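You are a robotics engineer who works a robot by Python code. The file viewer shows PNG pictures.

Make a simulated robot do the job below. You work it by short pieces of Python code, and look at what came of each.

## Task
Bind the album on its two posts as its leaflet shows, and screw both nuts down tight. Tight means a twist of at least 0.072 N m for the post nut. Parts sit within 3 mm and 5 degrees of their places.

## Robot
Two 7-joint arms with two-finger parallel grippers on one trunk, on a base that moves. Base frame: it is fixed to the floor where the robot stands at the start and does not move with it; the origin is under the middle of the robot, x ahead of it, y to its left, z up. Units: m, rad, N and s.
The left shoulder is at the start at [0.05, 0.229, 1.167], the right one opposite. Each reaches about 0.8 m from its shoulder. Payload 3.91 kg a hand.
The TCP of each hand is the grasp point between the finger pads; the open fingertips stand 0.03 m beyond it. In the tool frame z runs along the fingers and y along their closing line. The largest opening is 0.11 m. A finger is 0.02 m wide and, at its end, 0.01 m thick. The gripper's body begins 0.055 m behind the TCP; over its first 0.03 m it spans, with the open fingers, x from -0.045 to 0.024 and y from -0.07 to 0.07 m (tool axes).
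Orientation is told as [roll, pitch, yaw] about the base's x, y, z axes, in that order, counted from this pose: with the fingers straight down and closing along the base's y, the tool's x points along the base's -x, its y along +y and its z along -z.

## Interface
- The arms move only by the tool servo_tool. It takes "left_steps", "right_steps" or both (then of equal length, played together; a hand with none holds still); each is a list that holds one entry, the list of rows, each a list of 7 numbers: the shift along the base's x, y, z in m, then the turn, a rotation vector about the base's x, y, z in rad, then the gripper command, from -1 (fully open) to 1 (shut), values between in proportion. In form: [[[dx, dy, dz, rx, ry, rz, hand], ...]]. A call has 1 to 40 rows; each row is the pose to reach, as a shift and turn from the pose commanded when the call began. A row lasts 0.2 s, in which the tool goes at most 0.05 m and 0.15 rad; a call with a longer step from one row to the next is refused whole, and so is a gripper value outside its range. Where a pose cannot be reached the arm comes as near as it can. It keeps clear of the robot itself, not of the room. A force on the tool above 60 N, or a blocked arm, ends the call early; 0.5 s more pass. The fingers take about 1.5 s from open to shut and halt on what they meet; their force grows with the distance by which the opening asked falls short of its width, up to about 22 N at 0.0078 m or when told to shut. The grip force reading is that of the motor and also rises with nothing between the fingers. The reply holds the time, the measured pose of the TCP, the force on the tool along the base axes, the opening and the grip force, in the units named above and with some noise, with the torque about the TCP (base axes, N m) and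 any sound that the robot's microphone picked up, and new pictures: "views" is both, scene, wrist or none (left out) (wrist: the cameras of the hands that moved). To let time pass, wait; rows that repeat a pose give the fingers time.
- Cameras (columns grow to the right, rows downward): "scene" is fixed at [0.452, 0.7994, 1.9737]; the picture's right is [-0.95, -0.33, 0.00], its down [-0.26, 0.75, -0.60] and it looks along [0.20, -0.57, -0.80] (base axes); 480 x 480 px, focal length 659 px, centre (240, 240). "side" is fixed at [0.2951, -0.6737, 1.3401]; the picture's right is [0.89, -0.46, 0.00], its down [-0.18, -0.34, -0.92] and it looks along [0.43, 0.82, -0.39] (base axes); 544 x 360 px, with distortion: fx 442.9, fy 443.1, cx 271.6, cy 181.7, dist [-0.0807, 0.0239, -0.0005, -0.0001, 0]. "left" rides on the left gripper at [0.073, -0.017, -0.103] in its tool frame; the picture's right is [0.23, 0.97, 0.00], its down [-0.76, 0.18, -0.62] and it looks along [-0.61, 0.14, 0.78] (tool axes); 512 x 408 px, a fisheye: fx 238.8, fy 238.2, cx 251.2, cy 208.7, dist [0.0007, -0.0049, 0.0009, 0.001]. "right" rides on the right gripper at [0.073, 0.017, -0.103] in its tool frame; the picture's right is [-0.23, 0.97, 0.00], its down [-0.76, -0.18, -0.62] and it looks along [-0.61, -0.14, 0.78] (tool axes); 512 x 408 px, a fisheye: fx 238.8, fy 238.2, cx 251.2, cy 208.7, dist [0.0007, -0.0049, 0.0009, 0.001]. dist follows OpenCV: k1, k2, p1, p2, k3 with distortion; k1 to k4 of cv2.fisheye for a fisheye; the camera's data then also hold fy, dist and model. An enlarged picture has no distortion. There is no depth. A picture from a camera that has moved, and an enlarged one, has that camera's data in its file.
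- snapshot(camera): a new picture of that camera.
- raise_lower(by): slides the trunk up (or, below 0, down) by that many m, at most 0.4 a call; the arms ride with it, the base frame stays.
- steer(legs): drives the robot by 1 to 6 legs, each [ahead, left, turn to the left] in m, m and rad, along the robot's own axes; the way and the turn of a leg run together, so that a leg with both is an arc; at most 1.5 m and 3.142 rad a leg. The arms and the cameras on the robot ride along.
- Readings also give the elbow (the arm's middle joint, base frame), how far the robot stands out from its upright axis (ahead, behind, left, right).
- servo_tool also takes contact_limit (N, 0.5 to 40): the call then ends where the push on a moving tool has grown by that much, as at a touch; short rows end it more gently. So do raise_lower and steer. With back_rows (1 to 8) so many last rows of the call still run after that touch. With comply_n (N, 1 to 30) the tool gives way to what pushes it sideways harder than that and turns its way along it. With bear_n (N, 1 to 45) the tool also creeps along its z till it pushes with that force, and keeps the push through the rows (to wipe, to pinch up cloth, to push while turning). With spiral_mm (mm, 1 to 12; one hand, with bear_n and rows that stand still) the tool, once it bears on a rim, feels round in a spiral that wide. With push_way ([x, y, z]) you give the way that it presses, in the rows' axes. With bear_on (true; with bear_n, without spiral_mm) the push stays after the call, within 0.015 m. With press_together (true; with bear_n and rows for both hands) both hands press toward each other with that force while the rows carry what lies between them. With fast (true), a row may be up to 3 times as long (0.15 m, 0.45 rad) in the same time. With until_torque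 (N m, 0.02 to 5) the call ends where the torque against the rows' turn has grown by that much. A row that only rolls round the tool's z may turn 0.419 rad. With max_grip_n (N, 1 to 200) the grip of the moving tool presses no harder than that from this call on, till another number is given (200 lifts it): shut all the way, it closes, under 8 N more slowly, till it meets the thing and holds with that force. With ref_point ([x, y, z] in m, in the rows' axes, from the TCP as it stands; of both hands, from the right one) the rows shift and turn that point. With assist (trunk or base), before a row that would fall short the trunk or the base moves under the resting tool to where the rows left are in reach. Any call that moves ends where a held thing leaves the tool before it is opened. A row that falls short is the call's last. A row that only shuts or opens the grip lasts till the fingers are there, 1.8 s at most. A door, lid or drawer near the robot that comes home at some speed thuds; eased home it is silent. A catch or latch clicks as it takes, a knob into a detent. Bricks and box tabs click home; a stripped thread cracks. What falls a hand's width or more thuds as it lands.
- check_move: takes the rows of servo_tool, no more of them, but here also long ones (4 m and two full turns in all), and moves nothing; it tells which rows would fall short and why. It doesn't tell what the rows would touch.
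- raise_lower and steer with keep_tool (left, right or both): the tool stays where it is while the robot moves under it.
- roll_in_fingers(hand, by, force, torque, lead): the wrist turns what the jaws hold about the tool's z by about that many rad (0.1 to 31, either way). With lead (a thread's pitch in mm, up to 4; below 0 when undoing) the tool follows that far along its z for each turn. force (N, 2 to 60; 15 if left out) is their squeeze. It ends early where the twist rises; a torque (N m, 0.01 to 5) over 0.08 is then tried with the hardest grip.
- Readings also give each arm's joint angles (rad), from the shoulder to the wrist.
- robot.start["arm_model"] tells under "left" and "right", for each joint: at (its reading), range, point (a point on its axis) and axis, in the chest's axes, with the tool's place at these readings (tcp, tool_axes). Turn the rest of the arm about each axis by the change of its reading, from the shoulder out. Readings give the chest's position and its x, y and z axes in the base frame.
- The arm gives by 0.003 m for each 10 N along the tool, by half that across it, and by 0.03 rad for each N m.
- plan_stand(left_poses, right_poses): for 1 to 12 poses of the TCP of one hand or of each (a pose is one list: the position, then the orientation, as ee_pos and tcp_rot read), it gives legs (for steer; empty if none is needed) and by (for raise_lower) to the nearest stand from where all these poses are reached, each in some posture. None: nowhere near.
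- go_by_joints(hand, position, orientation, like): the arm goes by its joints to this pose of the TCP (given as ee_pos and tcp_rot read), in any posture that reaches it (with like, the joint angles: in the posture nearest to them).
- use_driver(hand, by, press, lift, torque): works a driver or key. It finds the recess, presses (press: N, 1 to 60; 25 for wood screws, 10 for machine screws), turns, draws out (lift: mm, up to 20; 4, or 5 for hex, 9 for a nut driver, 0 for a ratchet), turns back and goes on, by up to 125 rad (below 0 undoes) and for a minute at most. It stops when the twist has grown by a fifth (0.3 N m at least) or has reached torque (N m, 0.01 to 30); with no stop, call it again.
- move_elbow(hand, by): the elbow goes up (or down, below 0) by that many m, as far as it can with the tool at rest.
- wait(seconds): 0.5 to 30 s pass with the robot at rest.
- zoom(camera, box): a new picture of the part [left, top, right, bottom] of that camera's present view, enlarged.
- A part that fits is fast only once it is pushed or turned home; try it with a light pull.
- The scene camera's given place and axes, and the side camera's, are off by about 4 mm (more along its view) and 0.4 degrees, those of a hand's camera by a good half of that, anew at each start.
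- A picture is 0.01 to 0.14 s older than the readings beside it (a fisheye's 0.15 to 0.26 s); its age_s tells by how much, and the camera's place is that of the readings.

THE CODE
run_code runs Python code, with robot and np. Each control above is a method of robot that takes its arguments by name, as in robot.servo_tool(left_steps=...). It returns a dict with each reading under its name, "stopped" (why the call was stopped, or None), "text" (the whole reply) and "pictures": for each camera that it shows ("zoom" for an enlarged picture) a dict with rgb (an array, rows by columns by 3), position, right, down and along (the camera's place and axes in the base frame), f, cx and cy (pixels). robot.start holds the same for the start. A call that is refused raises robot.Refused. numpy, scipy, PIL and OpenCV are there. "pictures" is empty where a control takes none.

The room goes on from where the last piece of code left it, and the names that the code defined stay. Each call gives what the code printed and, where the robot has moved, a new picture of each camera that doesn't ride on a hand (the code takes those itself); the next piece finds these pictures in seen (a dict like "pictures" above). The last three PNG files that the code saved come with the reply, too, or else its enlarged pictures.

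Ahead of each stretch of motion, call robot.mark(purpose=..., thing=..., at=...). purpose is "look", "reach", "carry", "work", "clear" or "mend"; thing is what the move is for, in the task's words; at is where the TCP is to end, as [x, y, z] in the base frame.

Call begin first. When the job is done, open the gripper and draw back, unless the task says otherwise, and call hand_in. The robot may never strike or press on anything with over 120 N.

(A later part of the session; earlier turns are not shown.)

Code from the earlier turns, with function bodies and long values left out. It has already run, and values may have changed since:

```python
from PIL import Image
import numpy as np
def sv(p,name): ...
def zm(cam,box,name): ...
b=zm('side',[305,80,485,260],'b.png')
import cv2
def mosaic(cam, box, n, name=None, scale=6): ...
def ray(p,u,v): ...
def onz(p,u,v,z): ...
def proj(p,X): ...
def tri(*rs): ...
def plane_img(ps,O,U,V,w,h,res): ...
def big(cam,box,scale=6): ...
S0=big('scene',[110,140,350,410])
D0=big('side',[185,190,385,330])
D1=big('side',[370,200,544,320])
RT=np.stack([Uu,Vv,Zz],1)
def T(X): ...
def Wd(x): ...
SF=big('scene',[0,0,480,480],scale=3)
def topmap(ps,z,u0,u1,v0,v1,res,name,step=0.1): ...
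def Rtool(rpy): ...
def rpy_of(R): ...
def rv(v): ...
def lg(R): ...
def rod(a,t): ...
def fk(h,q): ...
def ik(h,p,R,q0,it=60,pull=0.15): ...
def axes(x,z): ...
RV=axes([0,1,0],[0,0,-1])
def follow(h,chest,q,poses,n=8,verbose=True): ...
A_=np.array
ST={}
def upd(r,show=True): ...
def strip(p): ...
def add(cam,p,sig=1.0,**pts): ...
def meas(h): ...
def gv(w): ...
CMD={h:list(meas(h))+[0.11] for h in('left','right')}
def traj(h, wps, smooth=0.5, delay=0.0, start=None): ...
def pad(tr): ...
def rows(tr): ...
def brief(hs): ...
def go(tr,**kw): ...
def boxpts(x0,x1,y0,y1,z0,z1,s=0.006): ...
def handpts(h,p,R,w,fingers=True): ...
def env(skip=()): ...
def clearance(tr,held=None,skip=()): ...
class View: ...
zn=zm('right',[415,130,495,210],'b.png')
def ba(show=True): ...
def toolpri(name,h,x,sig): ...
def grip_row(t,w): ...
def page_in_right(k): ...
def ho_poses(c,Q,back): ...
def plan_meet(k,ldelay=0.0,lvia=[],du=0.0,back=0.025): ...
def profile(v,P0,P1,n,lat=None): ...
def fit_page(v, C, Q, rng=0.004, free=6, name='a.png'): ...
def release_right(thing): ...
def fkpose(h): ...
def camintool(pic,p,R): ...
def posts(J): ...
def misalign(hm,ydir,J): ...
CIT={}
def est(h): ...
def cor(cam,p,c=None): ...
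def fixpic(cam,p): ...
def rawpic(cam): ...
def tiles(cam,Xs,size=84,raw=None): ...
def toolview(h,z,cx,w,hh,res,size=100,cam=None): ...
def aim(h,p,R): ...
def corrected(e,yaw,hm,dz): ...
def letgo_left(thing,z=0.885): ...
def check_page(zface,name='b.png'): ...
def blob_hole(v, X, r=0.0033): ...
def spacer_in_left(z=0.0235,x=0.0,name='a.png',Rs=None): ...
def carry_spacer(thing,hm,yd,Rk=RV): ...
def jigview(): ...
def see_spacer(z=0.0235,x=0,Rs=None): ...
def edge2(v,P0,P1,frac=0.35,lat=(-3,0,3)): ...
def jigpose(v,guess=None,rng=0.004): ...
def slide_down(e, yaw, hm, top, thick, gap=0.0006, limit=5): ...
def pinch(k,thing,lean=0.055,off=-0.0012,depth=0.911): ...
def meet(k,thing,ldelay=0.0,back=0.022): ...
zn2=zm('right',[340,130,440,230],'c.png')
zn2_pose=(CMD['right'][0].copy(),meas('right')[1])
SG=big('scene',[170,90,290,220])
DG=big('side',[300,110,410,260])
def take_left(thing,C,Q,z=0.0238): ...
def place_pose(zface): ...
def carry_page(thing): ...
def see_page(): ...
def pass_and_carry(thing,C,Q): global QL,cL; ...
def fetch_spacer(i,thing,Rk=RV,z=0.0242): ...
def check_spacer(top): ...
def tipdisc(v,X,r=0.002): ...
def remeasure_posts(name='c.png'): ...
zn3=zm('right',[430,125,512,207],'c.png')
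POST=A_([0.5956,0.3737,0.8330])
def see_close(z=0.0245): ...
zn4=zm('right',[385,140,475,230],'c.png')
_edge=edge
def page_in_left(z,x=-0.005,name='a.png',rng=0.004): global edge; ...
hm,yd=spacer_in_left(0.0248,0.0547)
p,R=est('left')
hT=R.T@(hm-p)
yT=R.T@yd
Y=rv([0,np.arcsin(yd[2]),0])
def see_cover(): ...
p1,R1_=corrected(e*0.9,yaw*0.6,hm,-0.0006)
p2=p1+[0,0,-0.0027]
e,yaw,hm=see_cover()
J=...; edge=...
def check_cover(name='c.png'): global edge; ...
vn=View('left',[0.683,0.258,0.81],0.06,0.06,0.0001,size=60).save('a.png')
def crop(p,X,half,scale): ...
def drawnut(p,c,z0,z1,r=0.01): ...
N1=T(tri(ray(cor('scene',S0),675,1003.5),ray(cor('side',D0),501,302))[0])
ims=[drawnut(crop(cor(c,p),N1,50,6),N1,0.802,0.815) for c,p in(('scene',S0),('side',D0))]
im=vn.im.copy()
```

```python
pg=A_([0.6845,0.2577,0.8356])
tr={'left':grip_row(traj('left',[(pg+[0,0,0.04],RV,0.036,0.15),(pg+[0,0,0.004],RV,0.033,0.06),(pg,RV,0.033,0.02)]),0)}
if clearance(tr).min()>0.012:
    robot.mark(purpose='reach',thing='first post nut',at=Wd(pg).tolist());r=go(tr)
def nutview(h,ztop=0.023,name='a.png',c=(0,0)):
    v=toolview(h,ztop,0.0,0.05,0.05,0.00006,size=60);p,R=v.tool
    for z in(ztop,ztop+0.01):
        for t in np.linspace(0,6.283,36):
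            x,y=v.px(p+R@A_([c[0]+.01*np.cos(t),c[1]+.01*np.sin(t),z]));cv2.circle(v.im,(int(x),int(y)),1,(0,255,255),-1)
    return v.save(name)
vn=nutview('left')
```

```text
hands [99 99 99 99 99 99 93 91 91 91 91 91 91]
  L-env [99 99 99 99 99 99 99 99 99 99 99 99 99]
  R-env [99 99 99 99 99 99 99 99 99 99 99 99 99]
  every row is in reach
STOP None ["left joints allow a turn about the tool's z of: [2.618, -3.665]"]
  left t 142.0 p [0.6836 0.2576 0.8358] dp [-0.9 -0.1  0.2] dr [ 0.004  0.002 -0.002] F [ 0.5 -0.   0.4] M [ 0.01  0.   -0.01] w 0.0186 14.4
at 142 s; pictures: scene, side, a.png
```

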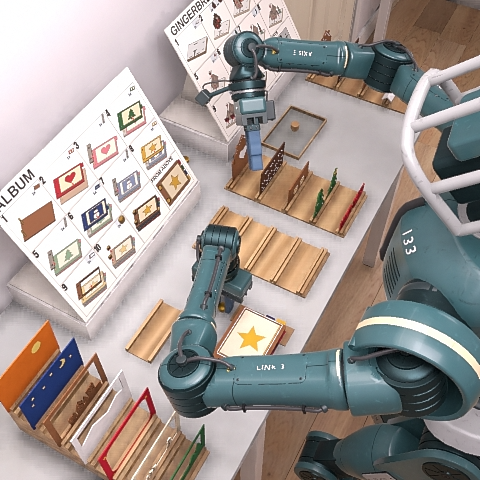

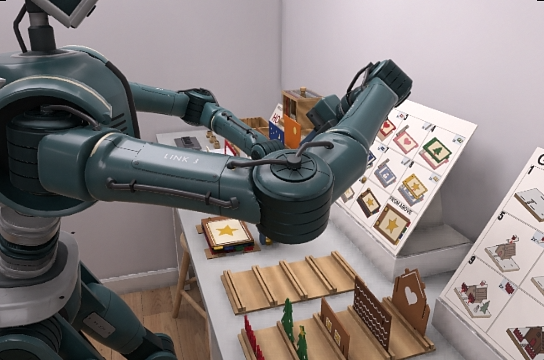

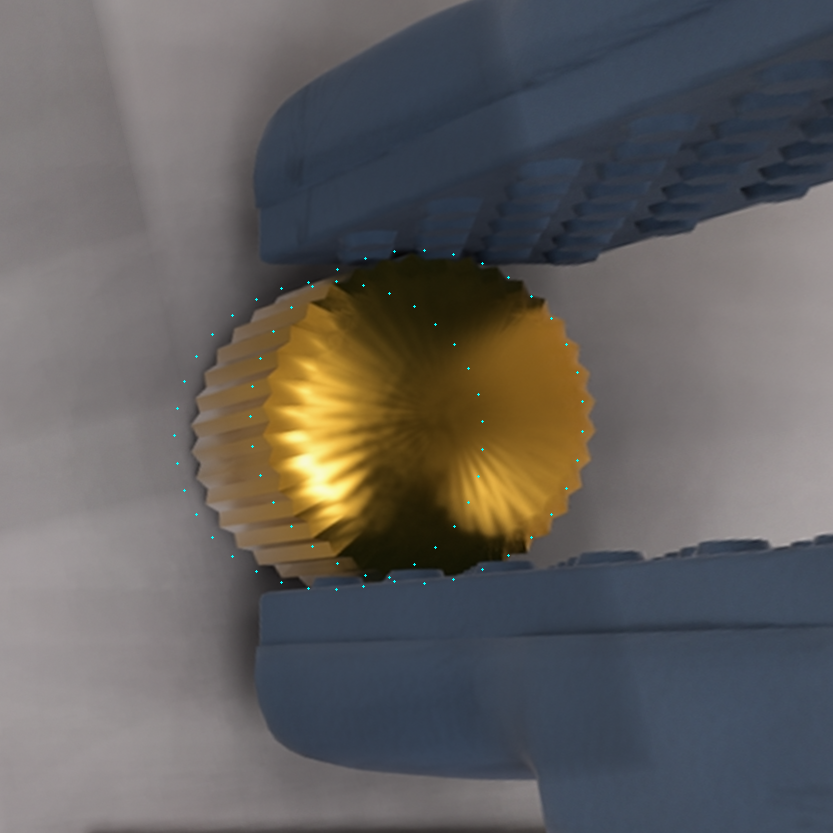

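```python
CIT['left'][0]=CIT['left'][0]+[0.0047,0,0];POST=A_([0.5955,0.3782,0.8328])
NB=A_([0.0037,-0.0001,0.0334])
p=CMD['left'][0];ph=POST+[-0.03,0,0.004]-RV@NB
tr={'left':traj('left',[([p[0],p[1],ph[2]+0.012],RV,0,0.1),(ph+[0,0,0.012],RV,0,0.18),(ph+[0,0,0.003],RV,0,0.04),(ph,RV,0,0.012)])}
if clearance(tr).min()>0.012:
    robot.mark(purpose='carry',thing='first post nut',at=Wd(ph-[0,0,0.005]).tolist());r=go(tr)
def see_nut(h,k,name='b.png'):
    vj=View(h,[POST[0],POST[1]+0.01,0.8335],0.08,0.13,0.0001,size=70);J=jigpose(vj);ps=posts(J)[1:]
    p,R=est(h);nb=p+R@NB;e=ps[k]-nb;print('post minus nut',(e*1000).round(2),'tilt',R[:2,2].round(4));vj.save(name,list(ps)+[nb-R[:,2]*.01]);return e
e=see_nut('left',0)
```

```text
hands [91 91 93 99 99 99 99 99 99 99 99 99]
  L-env [99 99 99 99 99 99 83 73 67 62 61 60]
  R-env [99 99 99 99 99 99 99 99 99 99 99 99]
  every row is in reach
STOP None ["left joints allow a turn about the tool's z of: [2.793, -3.316]"]
  left t 144.6 p [0.5637 0.3737 0.8698] dp [-1.9 -0.8 -0.4] dr [ 0.006  0.002 -0.002] F [-0.8 -0.   0. ] M [-0.02 -0.01 -0.02] w 0.0182 14.2
jig [0.5962 0.4015 0.803  0.0014] inliers 32 32
post minus nut [ 1.17 -0.22 -4.52] tilt [-0.002  0.006]
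at 145 s; pictures: scene, side, b.png
```

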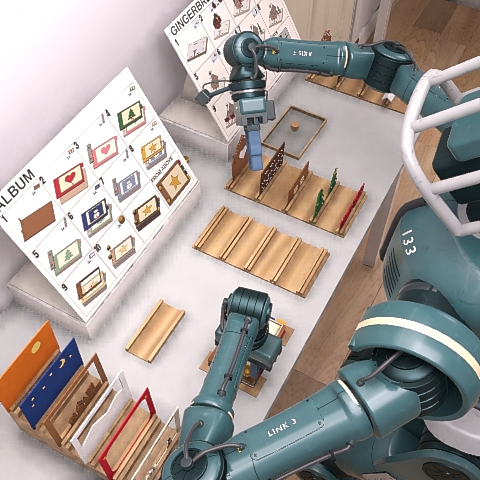

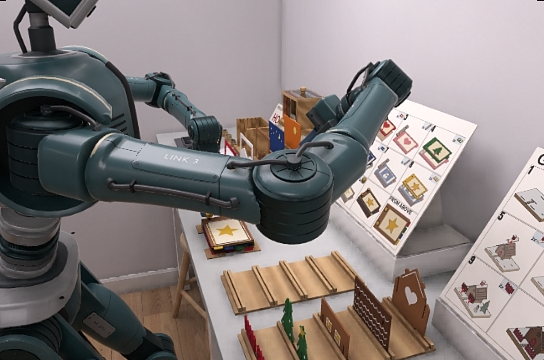

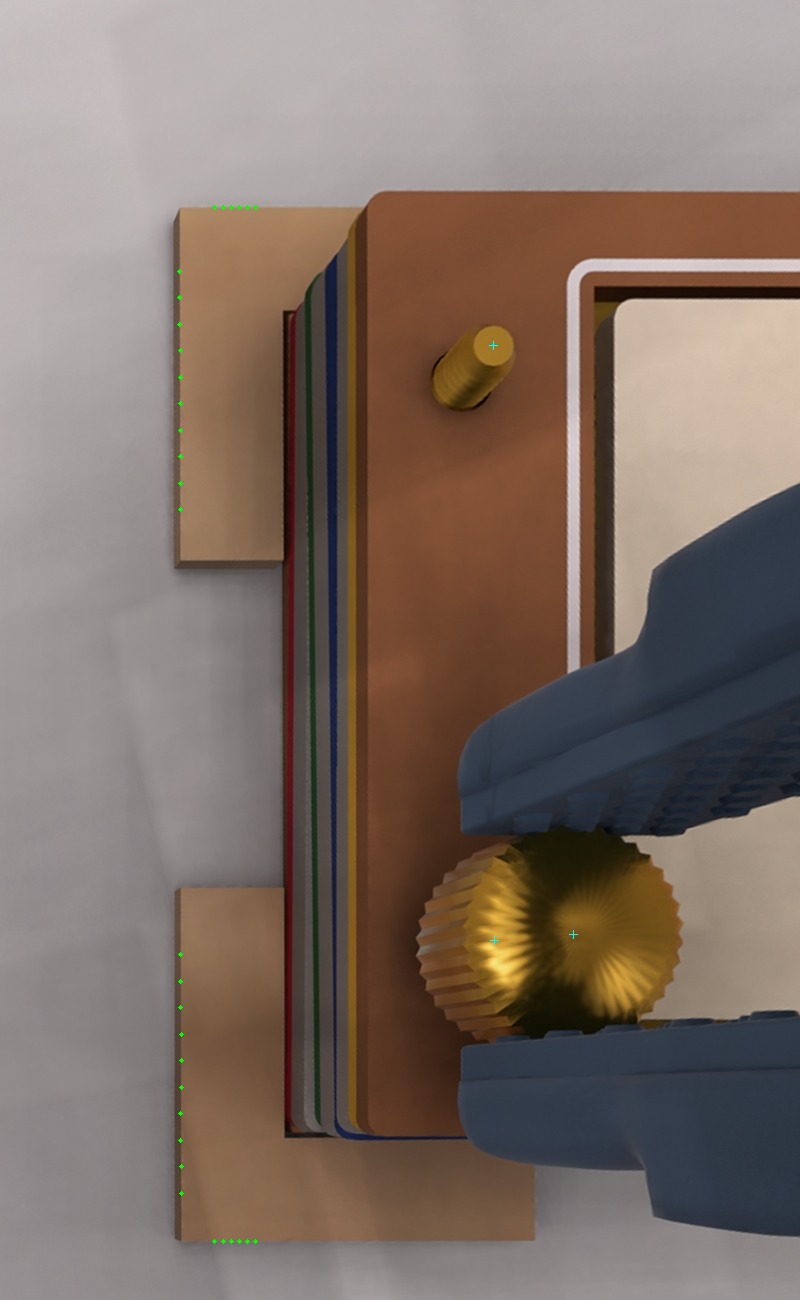

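```python
def go(tr,**kw):
    old={h:list(CMD[h]) for h in tr};bias={h:meas(h)[0]-CMD[h][0] for h in tr};Rb={h:meas(h)[1]@CMD[h][1].T for h in tr}
    r=robot.servo_tool(**rows(tr),**kw);upd(r,False)
    for h,t in tr.items():
        if not r['stopped']: CMD[h]=list(t[-1])
        else:   # the commanded pose lies on the rows' line, as far as the tool got
            pm,Rm=meas(h);Rm=Rb[h].T@Rm;tt=[old[h]]+list(t);best=None
            for a,b in zip(tt[:-1],tt[1:]):
                for s in np.linspace(0,1,11):
                    p=a[0]+(b[0]-a[0])*s;R=rv(lg(b[1]@a[1].T)*s)@a[1];d=np.linalg.norm(p-pm)+0.1*np.linalg.norm(lg(R@Rm.T))
                    if best is None or d<best[0]: best=(d,p,R,b[2])
            CMD[h]=list(best[1:])
        if 'bear_n' in kw: CMD[h][0]=A_([CMD[h][0][0],CMD[h][0][1],meas(h)[0][2]])
    extra=[l for l in r['text'].split('\n') if not l.startswith(('left_','right_','time','trunk','robot x','stands','chest'))]
    print(extra);brief(tr);return r
p=CMD['left'][0];p1=p+[0.0009,-0.0002,-0.002]
r=go({'left':traj('left',[(p1,RV,0,0.008),(p1-[0,0,0.0065],RV,0,0.006)],smooth=0.1)},contact_limit=3)
e=see_nut('left',0);vn=nutview('left',0.0234,c=NB[:2])
```

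```text
["left joints allow a turn about the tool's z of: [2.793, -3.316]", "stopped in row 7 (left hand): the force on the tool changed by as much as was asked; the commanded pose now lies on the row's line, as far along as the tool got"]
  left t 146.5 p [0.5644 0.3735 0.8655] dp [-2.1 -0.8  0. ] dr [ 0.004  0.002 -0.002] F [-0.2  0.2  0.2] M [ 0.   -0.03 -0.02] w 0.0182 13.6
jig [0.5958 0.4015 0.8041 0.0014] inliers 32 32
post minus nut [-0.18  0.03  1.31] tilt [-0.002  0.004]
at 146 s; pictures: scene, side, b.png, a.png
```

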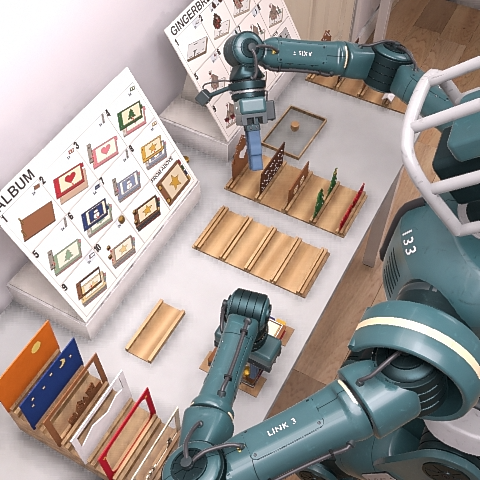

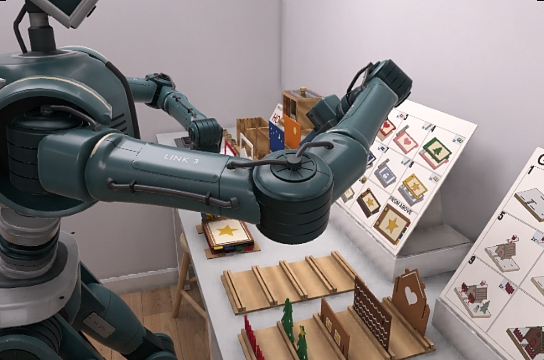

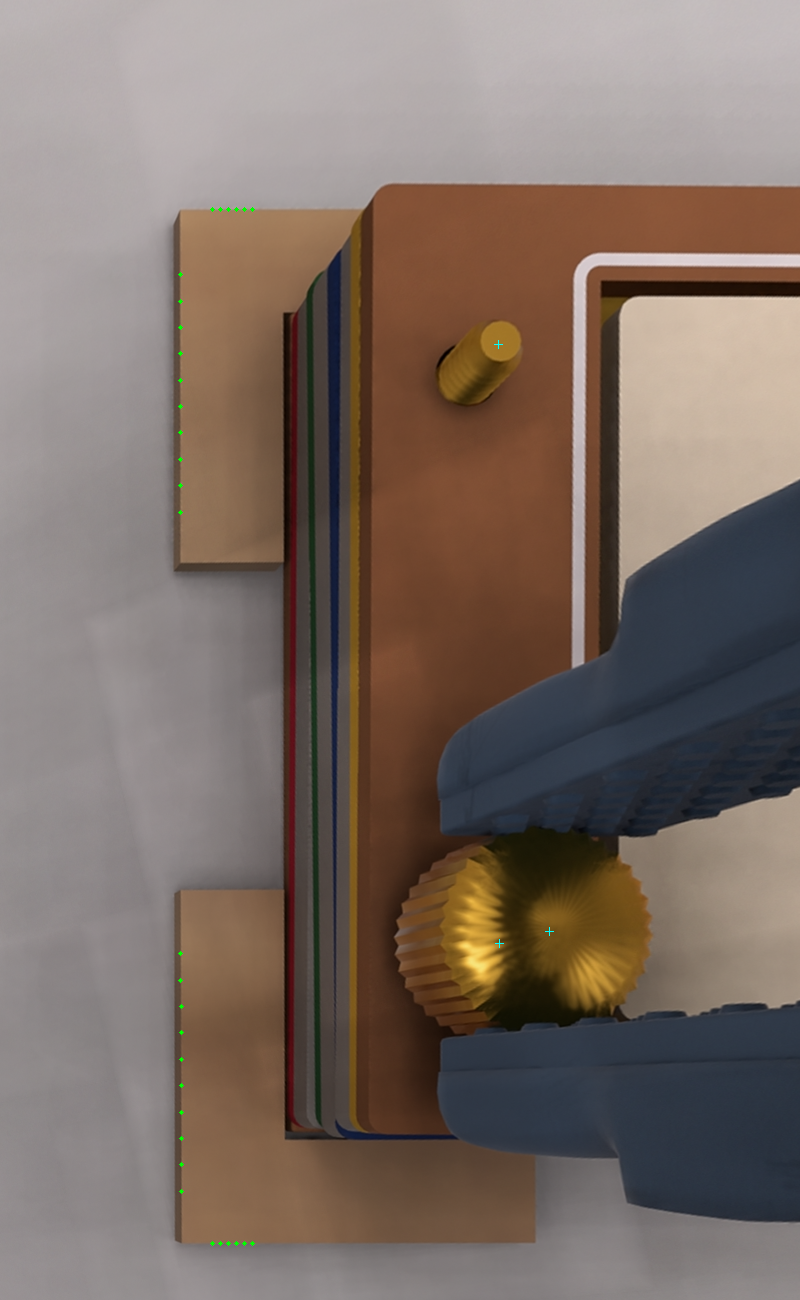

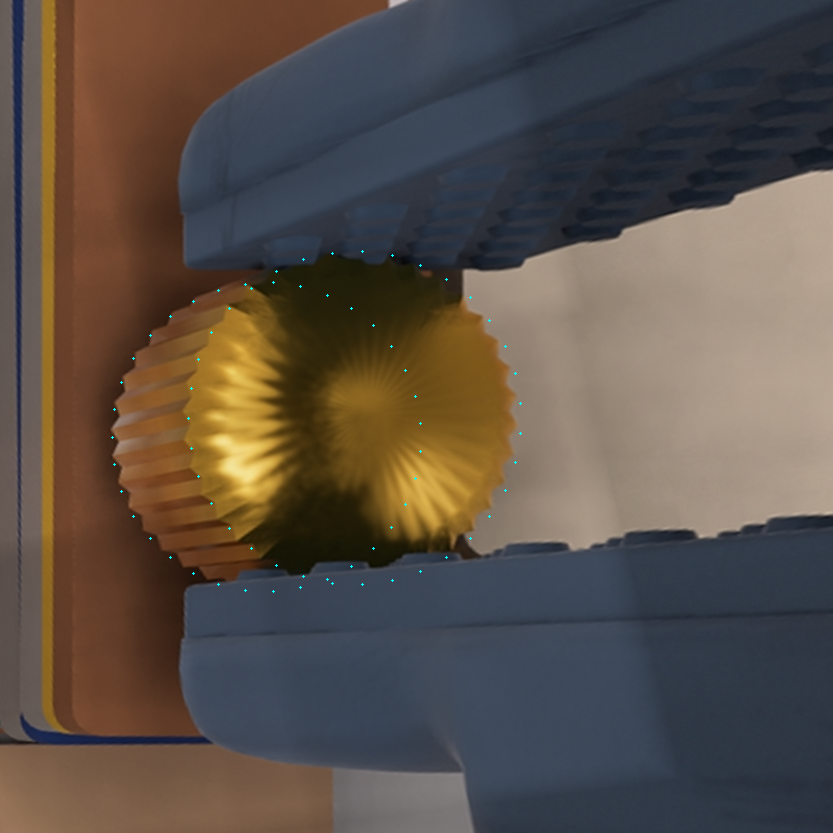

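```python
def stroke(h,c,ang,step=0.14,w=0,dz=0.0):
    p,R,_=CMD[h];n=int(np.ceil(abs(ang)/step));out=[]
    for i in range(1,n+1):
        Y=rv([0,0,-ang*i/n]);out.append((c+Y@(p-c)+[0,0,dz*i/n],Y@R,w))
    return out
p,R,_=CMD['left'];AXA=p+R@A_([0.0038,0,0])
tr={'left':stroke('left',AXA,2.6)}
if clearance(tr).min()>0.012:
    robot.mark(purpose='work',thing='first post nut',at=Wd(AXA-[0,0,0.005]).tolist())
    r=go(tr,bear_n=3,until_torque=0.15)
    vn=nutview('left',0.0234,c=NB[:2]);sv(rawpic('left'),'b.png')
    def sideview(name='c.png'):
        q=proj(cor('side',rawpic('side')),Wd(POST))[0];return zm('side',[float(q[0]-25),float(q[1]-16),float(q[0]+25),float(q[1]+17)],name)
    sideview()
```

```text
hands [99 99 99 99 99 99 99 99 99 99 99 99 99 99 99 99 99 99 99]
  L-env [56 53 52 49 46 49 57 66 72 73 75 74 71 65 61 60 62 66 68]
  R-env [99 99 99 99 99 99 99 99 99 99 99 99 99 99 99 99 99 99 99]
  every row is in reach
["left joints allow a turn about the tool's z of: [0.175, -5.934]"]
  left t 150.7 p [0.5638 0.3789 0.8633] dp [-0.7 -2.5  0. ] dr [-0.008 -0.001 -0.011] F [-0.5 -4.1  1.4] M [-0.06 -0.06  0.01] w 0.0178 12.0
at 151 s; pictures: scene, side, a.png, b.png, c.png
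```

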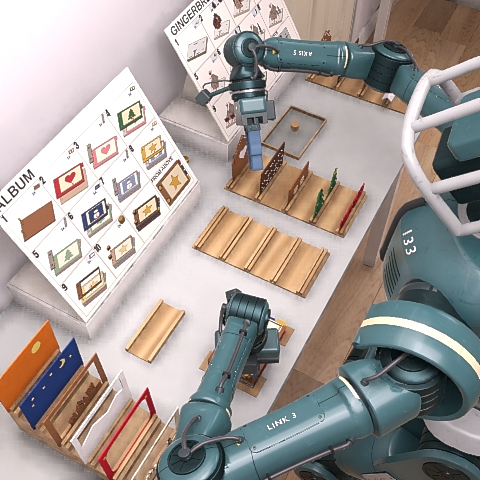

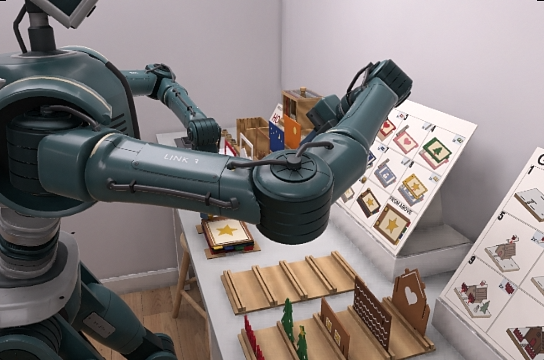

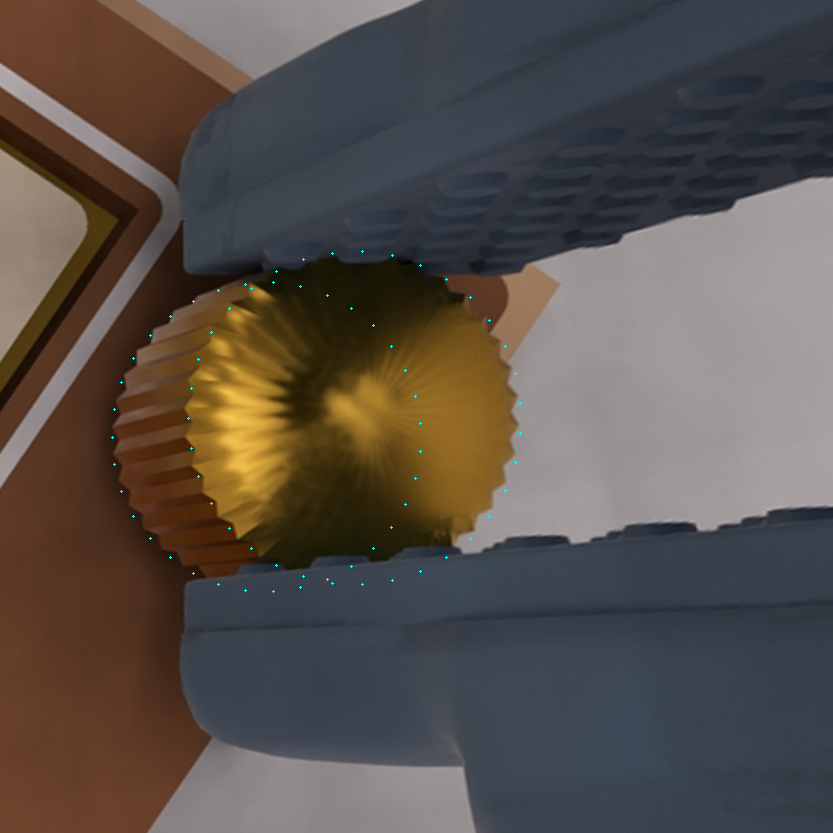

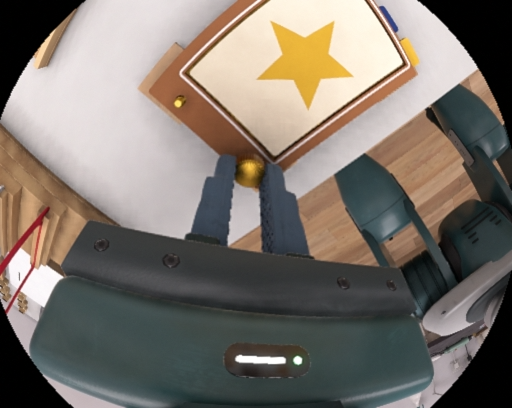

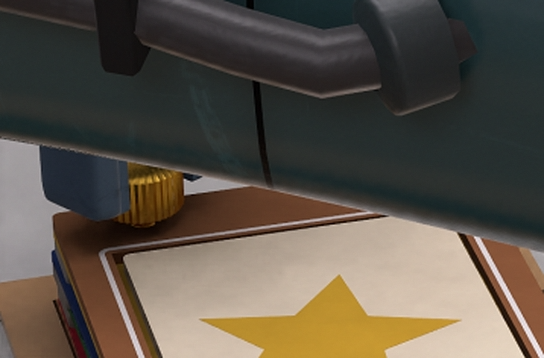

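```python
CIT['left'][0]=CIT['left'][0]+[-0.0009,0,0];POST=A_([0.5962,0.3773,0.8328])
p,R,_=CMD['left'];pc=A_([0.5665,0.3773,0.8640])
t=[(p+[0,-0.0015,0.0005],R,0.028)]
for s in np.arange(1,19)/18: t.append((t[0][0]+(pc-t[0][0])*min(1,s*3),rv([0,0,2.6*s])@R,0.028))
t=t[:7]+[(pc,rv([0,0,a])@R,0.028) for a in np.linspace(2.6/3,2.6,6)[1:]]
try: r=go({'left':t})
except robot.Refused as ex: print(ex)
def nut_on_post(h,k,name='b.png',size=70):
    vj=View(h,[POST[0],POST[1]+0.01,0.8335],0.08,0.13,0.0001,size=size);J=jigpose(vj);ps=posts(J)[1:];p,R=est(h)
    print('post in tool',(R.T@(ps[k]-p)*1000).round(2))
    v=View(h,ps[k]+[0,-0.003,0],0.04,0.04,0.00005,size=50)
    for d,col in((0.0,(255,0,0)),(0.002,(0,255,0)),(0.004,(0,255,255)),(0.0065,(255,0,255))):
        for a in np.r_[np.linspace(-2.3,-0.85,12),np.linspace(0.85,2.3,12)]:
            x,y=v.px(ps[k]+[.0099*np.cos(a),.0099*np.sin(a),-d+(0.01 if a<0 else 0)]);cv2.circle(v.im,(int(x),int(y)),1,col,-1)
    v.save(name);return ps[k]
nut_on_post('left',0);sideview()
```

```text
["left joints allow a turn about the tool's z of: [2.793, -3.316]"]
  left t 153.4 p [0.5657 0.3768 0.8631] dp [-0.8 -0.5 -0.9] dr [-0.001  0.002  0.001] F [-0.7  0.3 -0.2] M [ 0.01 -0.05 -0.01] w 0.0275 0.1
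jig [0.5943 0.4022 0.8034 0.056 ] inliers 26 27
post in tool [ 0.07 -0.49 31.34]
at 153 s; pictures: scene, side, b.png, c.png
```

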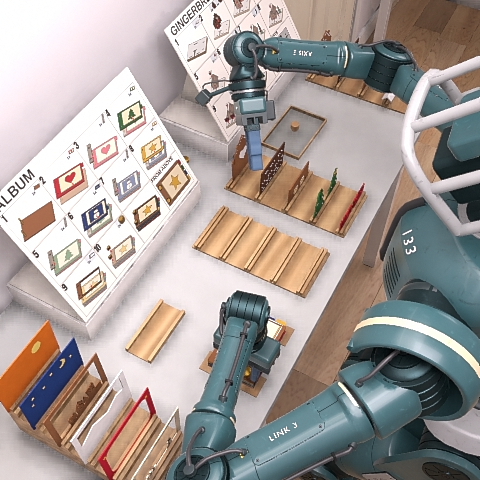

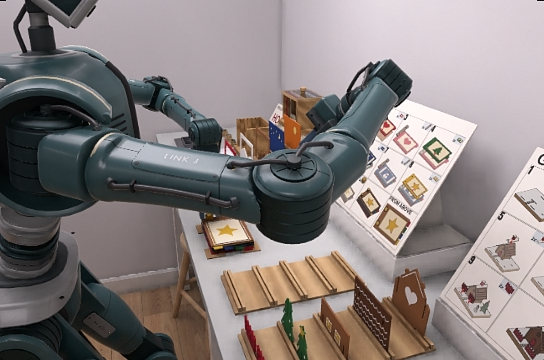

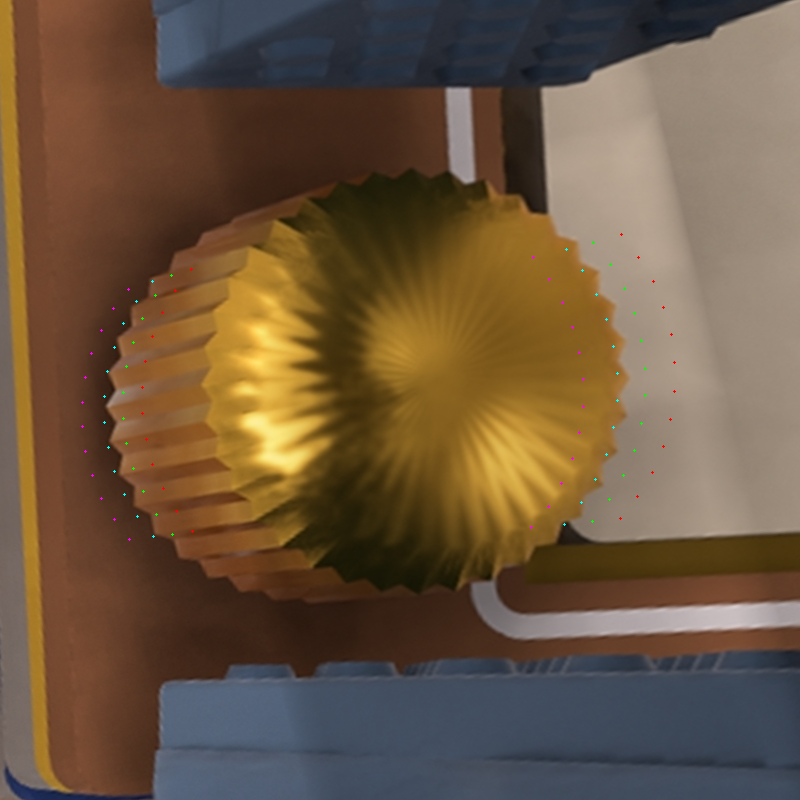

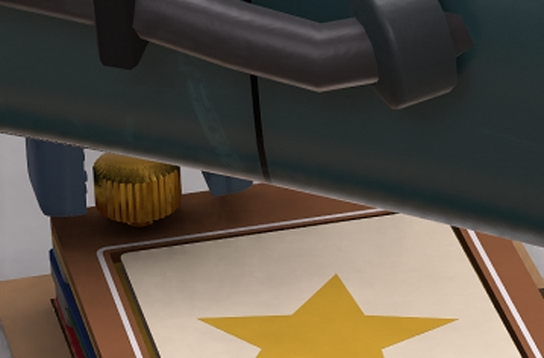

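```python
def roll(h,by,**kw):
    r=robot.roll_in_fingers(hand=h,by=by,**kw);upd(r,False)
    print([l for l in r['text'].split('\n') if not l.startswith(('left_','right_','time','trunk','robot x','stands','chest'))])
    pm,Rm=meas(h);yaw=lg(Rm@RV.T)[2]
    CMD[h]=[A_([CMD[h][0][0],CMD[h][0][1],pm[2]]),rv([0,0,yaw])@RV,ST[h+'_grip_width']];brief([h]);print('yaw',yaw);return r
s0=sideview('a.png')
r=roll('left',12.5,force=15,torque=0.12,lead=1.0)
s1=sideview('c.png');sv(rawpic('left'),'b.png')
```

```text
['fingers rolled: 12.497', 'strokes: 6']
  left t 183.2 p [0.5637 0.3767 0.8615] dp [-2.8 -0.6  0. ] dr [-0.003 -0.002  0.   ] F [ 1.5 -0.4 -0.2] M [-0.    0.01  0.03] w 0.0296 0.1
yaw 0.05360554765934641
at 183 s; pictures: scene, side, a.png, c.png, b.png
```

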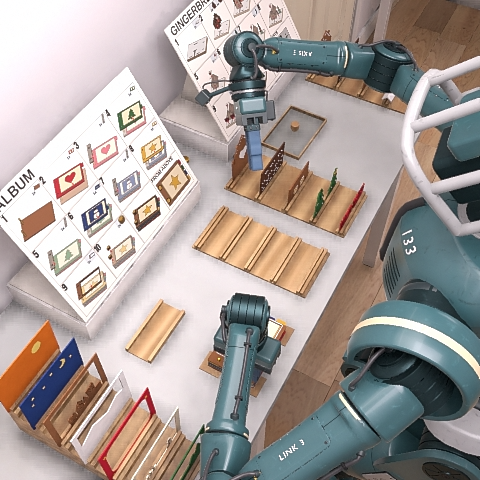

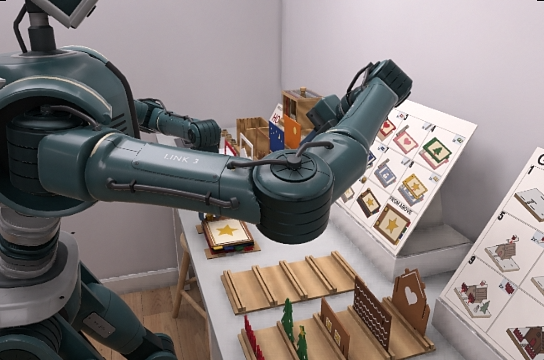

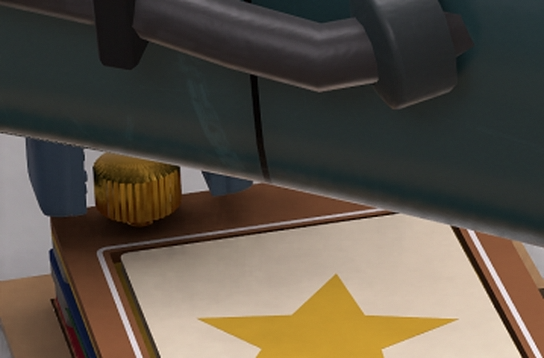

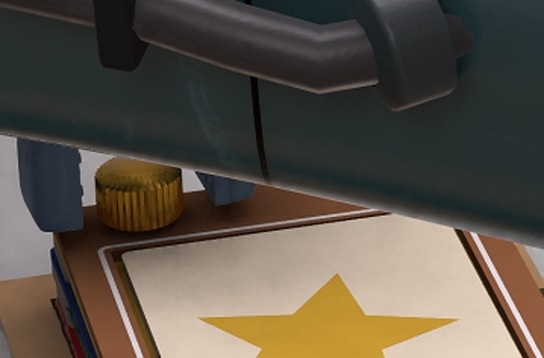

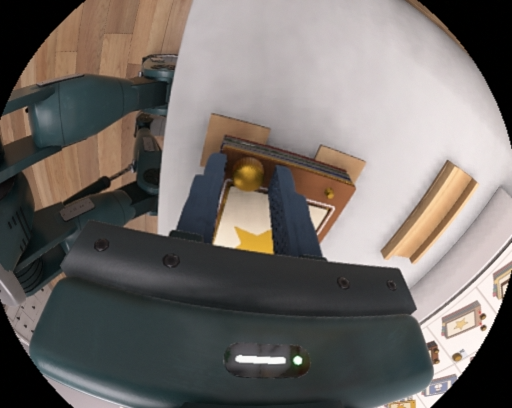

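```python
print('elbow',T(ST['left_elbow']),ST['left_joint angles'],ST['chest position'])
nut_on_post('left',0)
zm('side',[130,90,290,200],'a.png');zm('scene',[130,360,290,480],'c.png');
```

```text
elbow [0.44990769 0.65473549 1.0354    ] [0.808, 0.934, -1.185, 2.278, 1.079, -1.651, -0.279] [0.2762, 0.144, 1.1671]
jig [ 0.5961  0.4007  0.8042 -0.0002] inliers 32 32
post in tool [ 0.19 -0.14 28.05]
at 183 s; pictures: b.png, a.png, c.png
```

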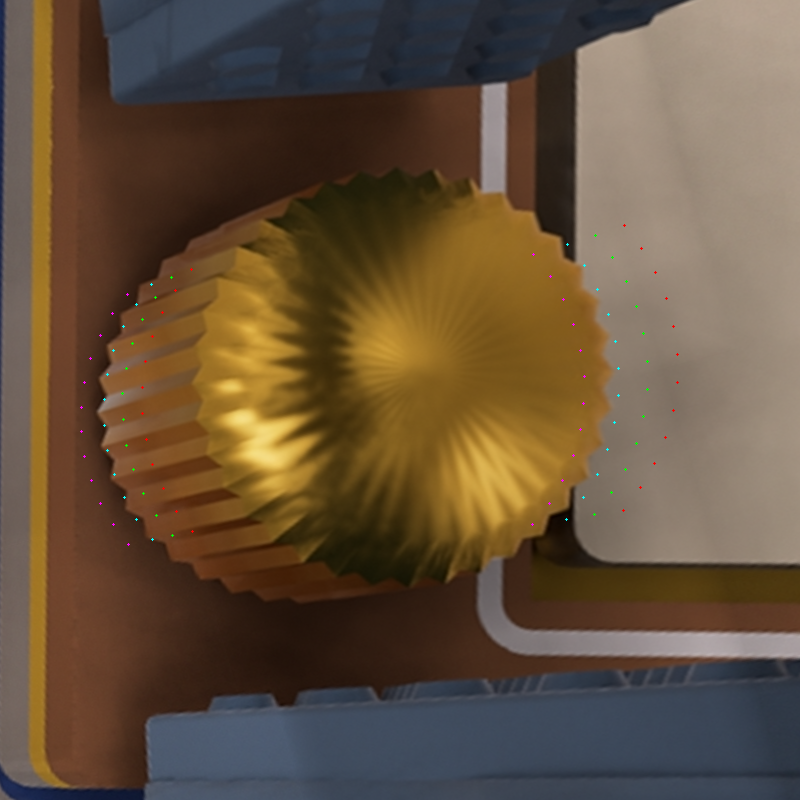

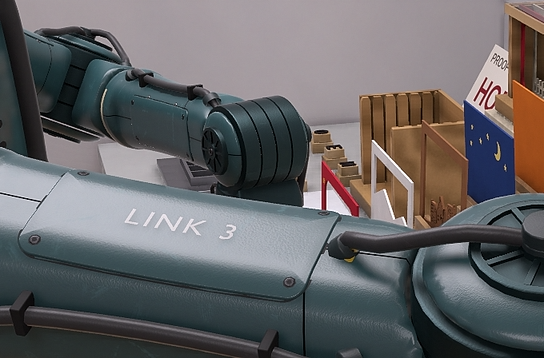

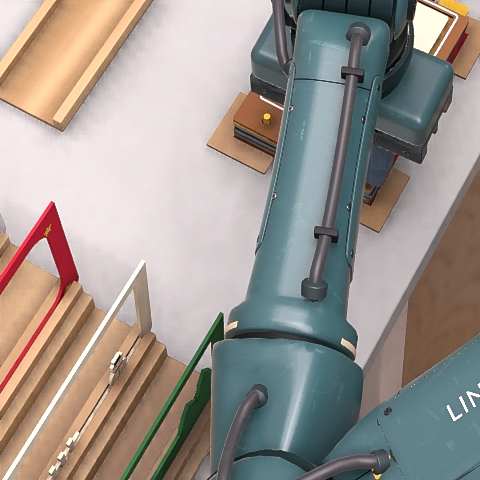

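```python
r=roll('left',20,force=15,torque=0.12,lead=0.7)
s1=sideview('c.png');nut_on_post('left',0);print('elbow',T(ST['left_elbow']))
```

```text
['fingers rolled: 10.943', 'strokes: 6', 'stopped: the twist at the wrist rose to the torque asked for']
  left t 212.3 p [0.5645 0.3764 0.8594] dp [-2.  -0.9  0. ] dr [ 0.01  -0.004 -0.   ] F [ 0.2 -1.2  0.4] M [ 0.    0.   -0.03] w 0.0297 0.0
yaw -0.4203931301190708
jig [0.5962 0.4006 0.8037 0.001 ] inliers 32 32
post in tool [-0.22  0.04 26.4 ]
elbow [0.44686911 0.65047556 1.0251    ]
at 212 s; pictures: scene, side, c.png, b.png
```

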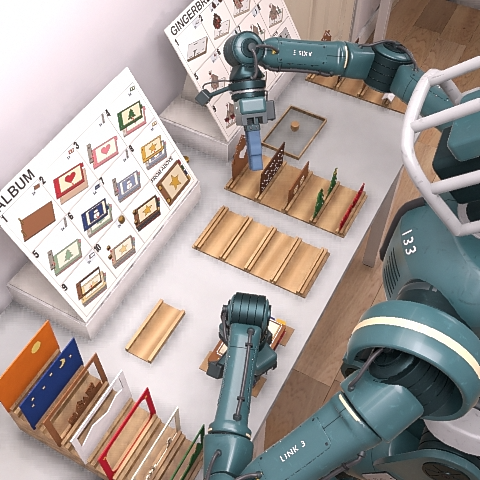

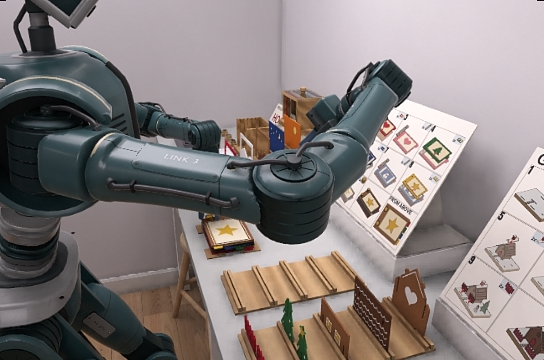

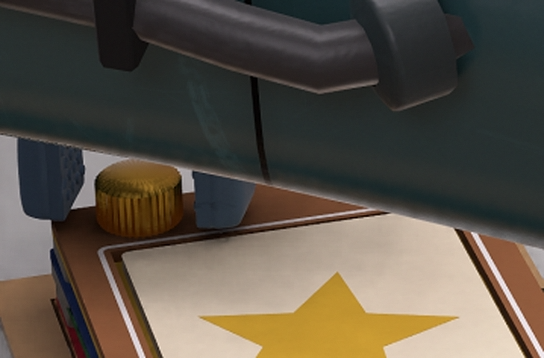

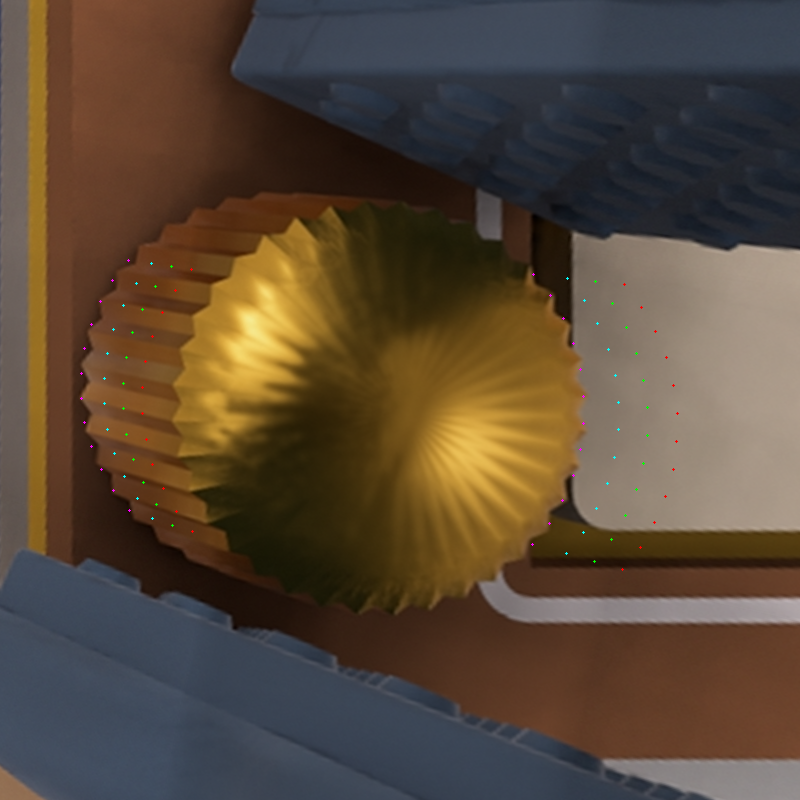

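```python
def wire(im,p,pose,box,col):
    t,R=pose;x0,x1,y0,y1,z0,z1=box;V=A_([[x,y,z] for x in(x0,x1) for y in(y0,y1) for z in(z0,z1)])
    q=proj(p,(V@R.T+t)@RT.T)
    for i in range(8):
        for j in range(i):
            if bin(i^j).count('1')==1: cv2.line(im,tuple(int(round(a)) for a in q[i]),tuple(int(round(a)) for a in q[j]),col,1)
BX=[(-.024,.024,-.063,.063,-.108,-.062),(-.045,-.024,-.02,.02,-.104,-.062),(.066,.106,.002,.04,-.135,-.092),(-.01,.01,-.014,.014,0,.03)]
ims=[]
for c,p in(('scene',SG),('side',DG)):
    im=p['rgb'].copy();pc_=cor(c,p)
    for b_ in BX: wire(im,pc_,zn2_pose,b_,(255,255,0))
    for z,rr in((-.125,.04),(-.19,.045)):
        for x,y in proj(pc_,A_([Wd(zn2_pose[0]+zn2_pose[1]@A_([rr*np.cos(a),rr*np.sin(a),z])) for a in np.linspace(0,6.28,50)])): cv2.circle(im,(int(x),int(y)),1,(255,0,0),-1)
    ims.append(im[:780])
Image.fromarray(np.hstack(ims)).save('a.png')
sc=lambda p,*uv:ray(cor('scene',p),*uv);sd_=lambda p,*uv:ray(cor('side',p),*uv);rr_=lambda p,*uv:ray(cor('right',p),*uv)
def show(n,*rs): X,e=tri(*rs);print(n,T(X).round(4),np.round(e,4));return T(X)
show('album TR',sc(SF,382,201),sd_(b,437,90))
show('album BR',sc(SF,589,538),sd_(D1,152,325),rr_(zn,164,188),rr_(zn2,76,259),rr_(zn4,149,204))
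show('ginger BL',sc(SF,683,423),sd_(D1,409,560))
show('plinthA foot',sd_(D1,137,485),rr_(zn4,8,130),rr_(zn3,304,394))
N2=show('nut2',sc(S0,450,119),rr_(zn,190.5,286),rr_(zn3,369.5,456.5),rr_(zn4,240.5,288))
o,d=sc(SF,493,92);o=T(o);d=T(d);print('ginger TL',o+d*(1.125-o[2])/d[2])
for uv in((707,131),(420,12)): print('ginger foot',T(onz(cor('scene',S0),*uv,0.802)))
for uv in((120,384),(472,327)): print('ginger foot',T(onz(cor('right',zn4),*uv,0.802)))
im=SF['rgb'].copy();I3=np.eye(3)
for v0,v1 in((.021,.445),(-.54,-.114)):
    wire(im,cor('scene',SF),(np.zeros(3),I3),(.875,1.06,v0,v1,.802,.862),(255,0,0));wire(im,cor('scene',SF),(A_([.878,0,.866]),rv([0,np.radians(30.5),0])),(0,.003,v0,v1,0,.3),(0,0,255))
wire(im,cor('scene',SF),(np.zeros(3),I3),(.818,.828,-.16,-.05,.802,.93),(0,160,0))
Image.fromarray(im[50:700,300:1000]).resize((1050,975)).save('b.png')
zm('side',[0,100,260,360],'c.png');
```

```text
album TR [1.0282 0.0239 1.1253] [0.0008 0.0008]
album BR [0.879  0.0248 0.8651] [0.0031 0.0002 0.0016 0.0014 0.0006]
ginger BL [ 0.8781 -0.1161  0.8672] [0.0007 0.0007]
plinthA foot [0.8766 0.0199 0.8007] [0.0013 0.0013 0.0013]
nut2 [ 0.9703 -0.063   0.805 ] [0.0014 0.0011 0.0004 0.0005]
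ginger TL [ 1.0270259  -0.11321411  1.125     ]
ginger foot [ 0.87662135 -0.11156939  0.802     ]
ginger foot [ 1.01547936 -0.11397885  0.802     ]
ginger foot [ 0.94088385 -0.10954947  0.802     ]
ginger foot [ 1.07379708 -0.10910919  0.802     ]
at 212 s; pictures: a.png, b.png, c.png
```

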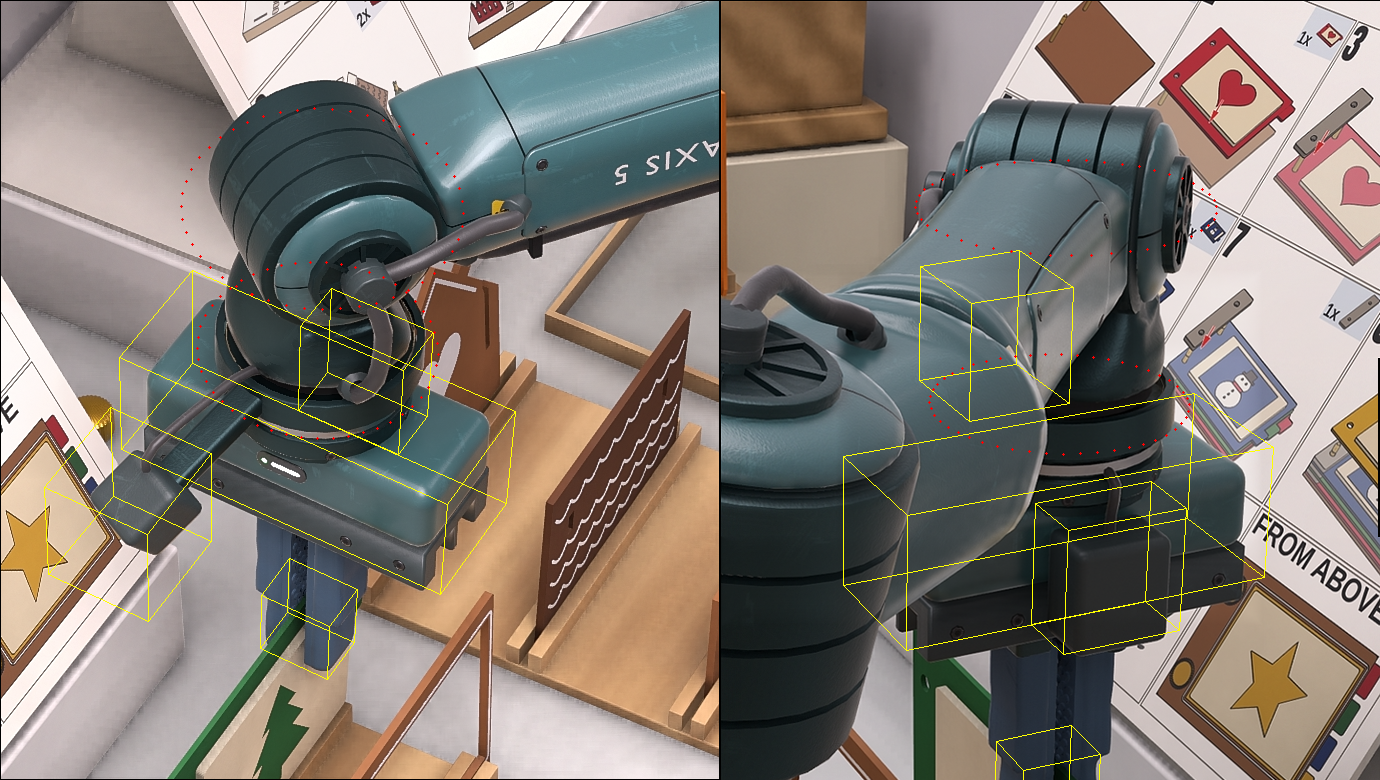

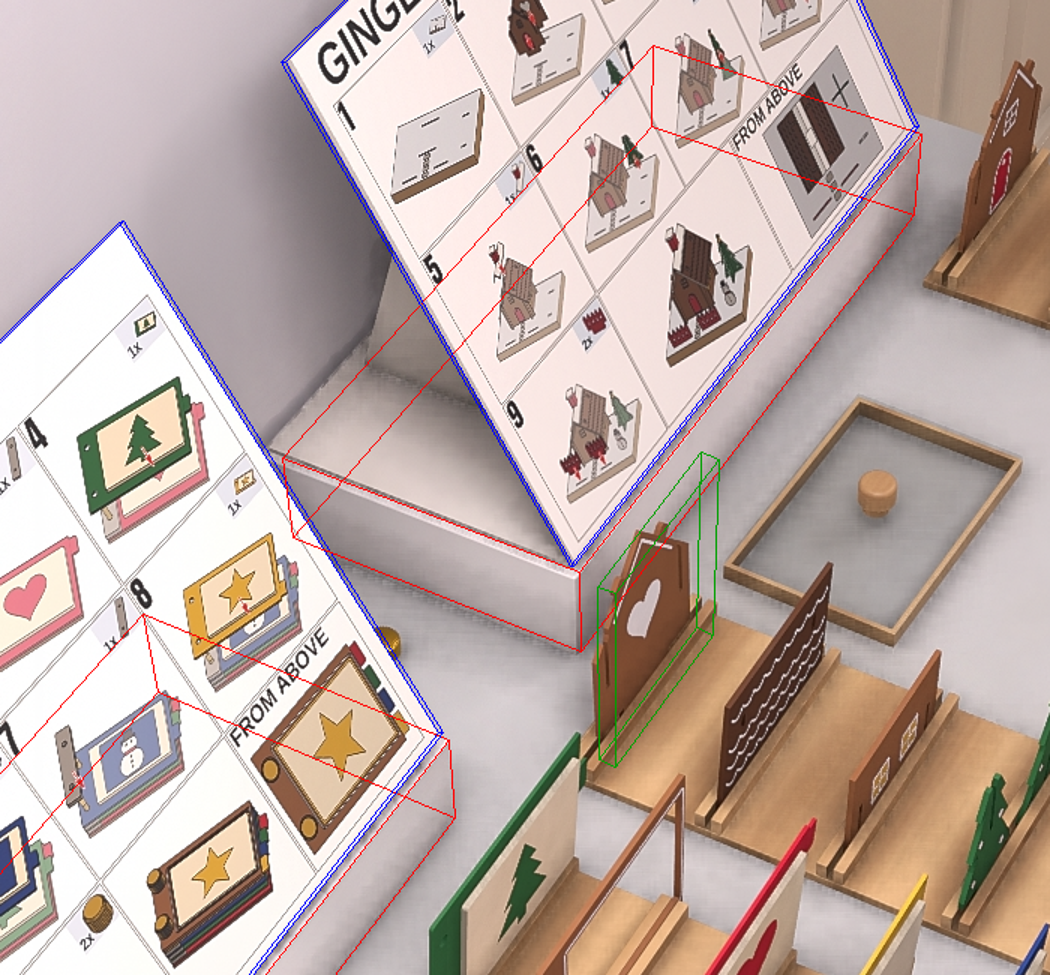

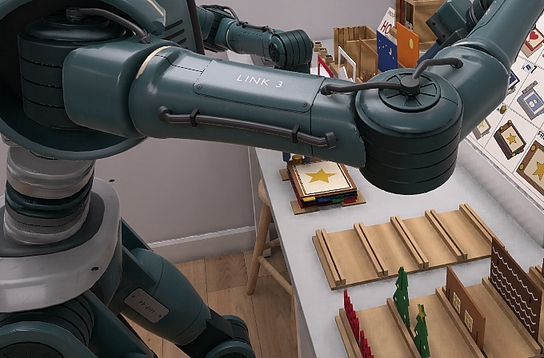

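```python
DB=big('side',[0,150,230,360],scale=4);sv(DB,'a.png')
SB=big('scene',[250,180,480,480],scale=4);sv(SB,'b.png')
LB=rawpic('left');Image.fromarray(LB['rgb']).resize((1024,816)).save('c.png')
```

```text
at 212 s; pictures: a.png, b.png, c.png
```

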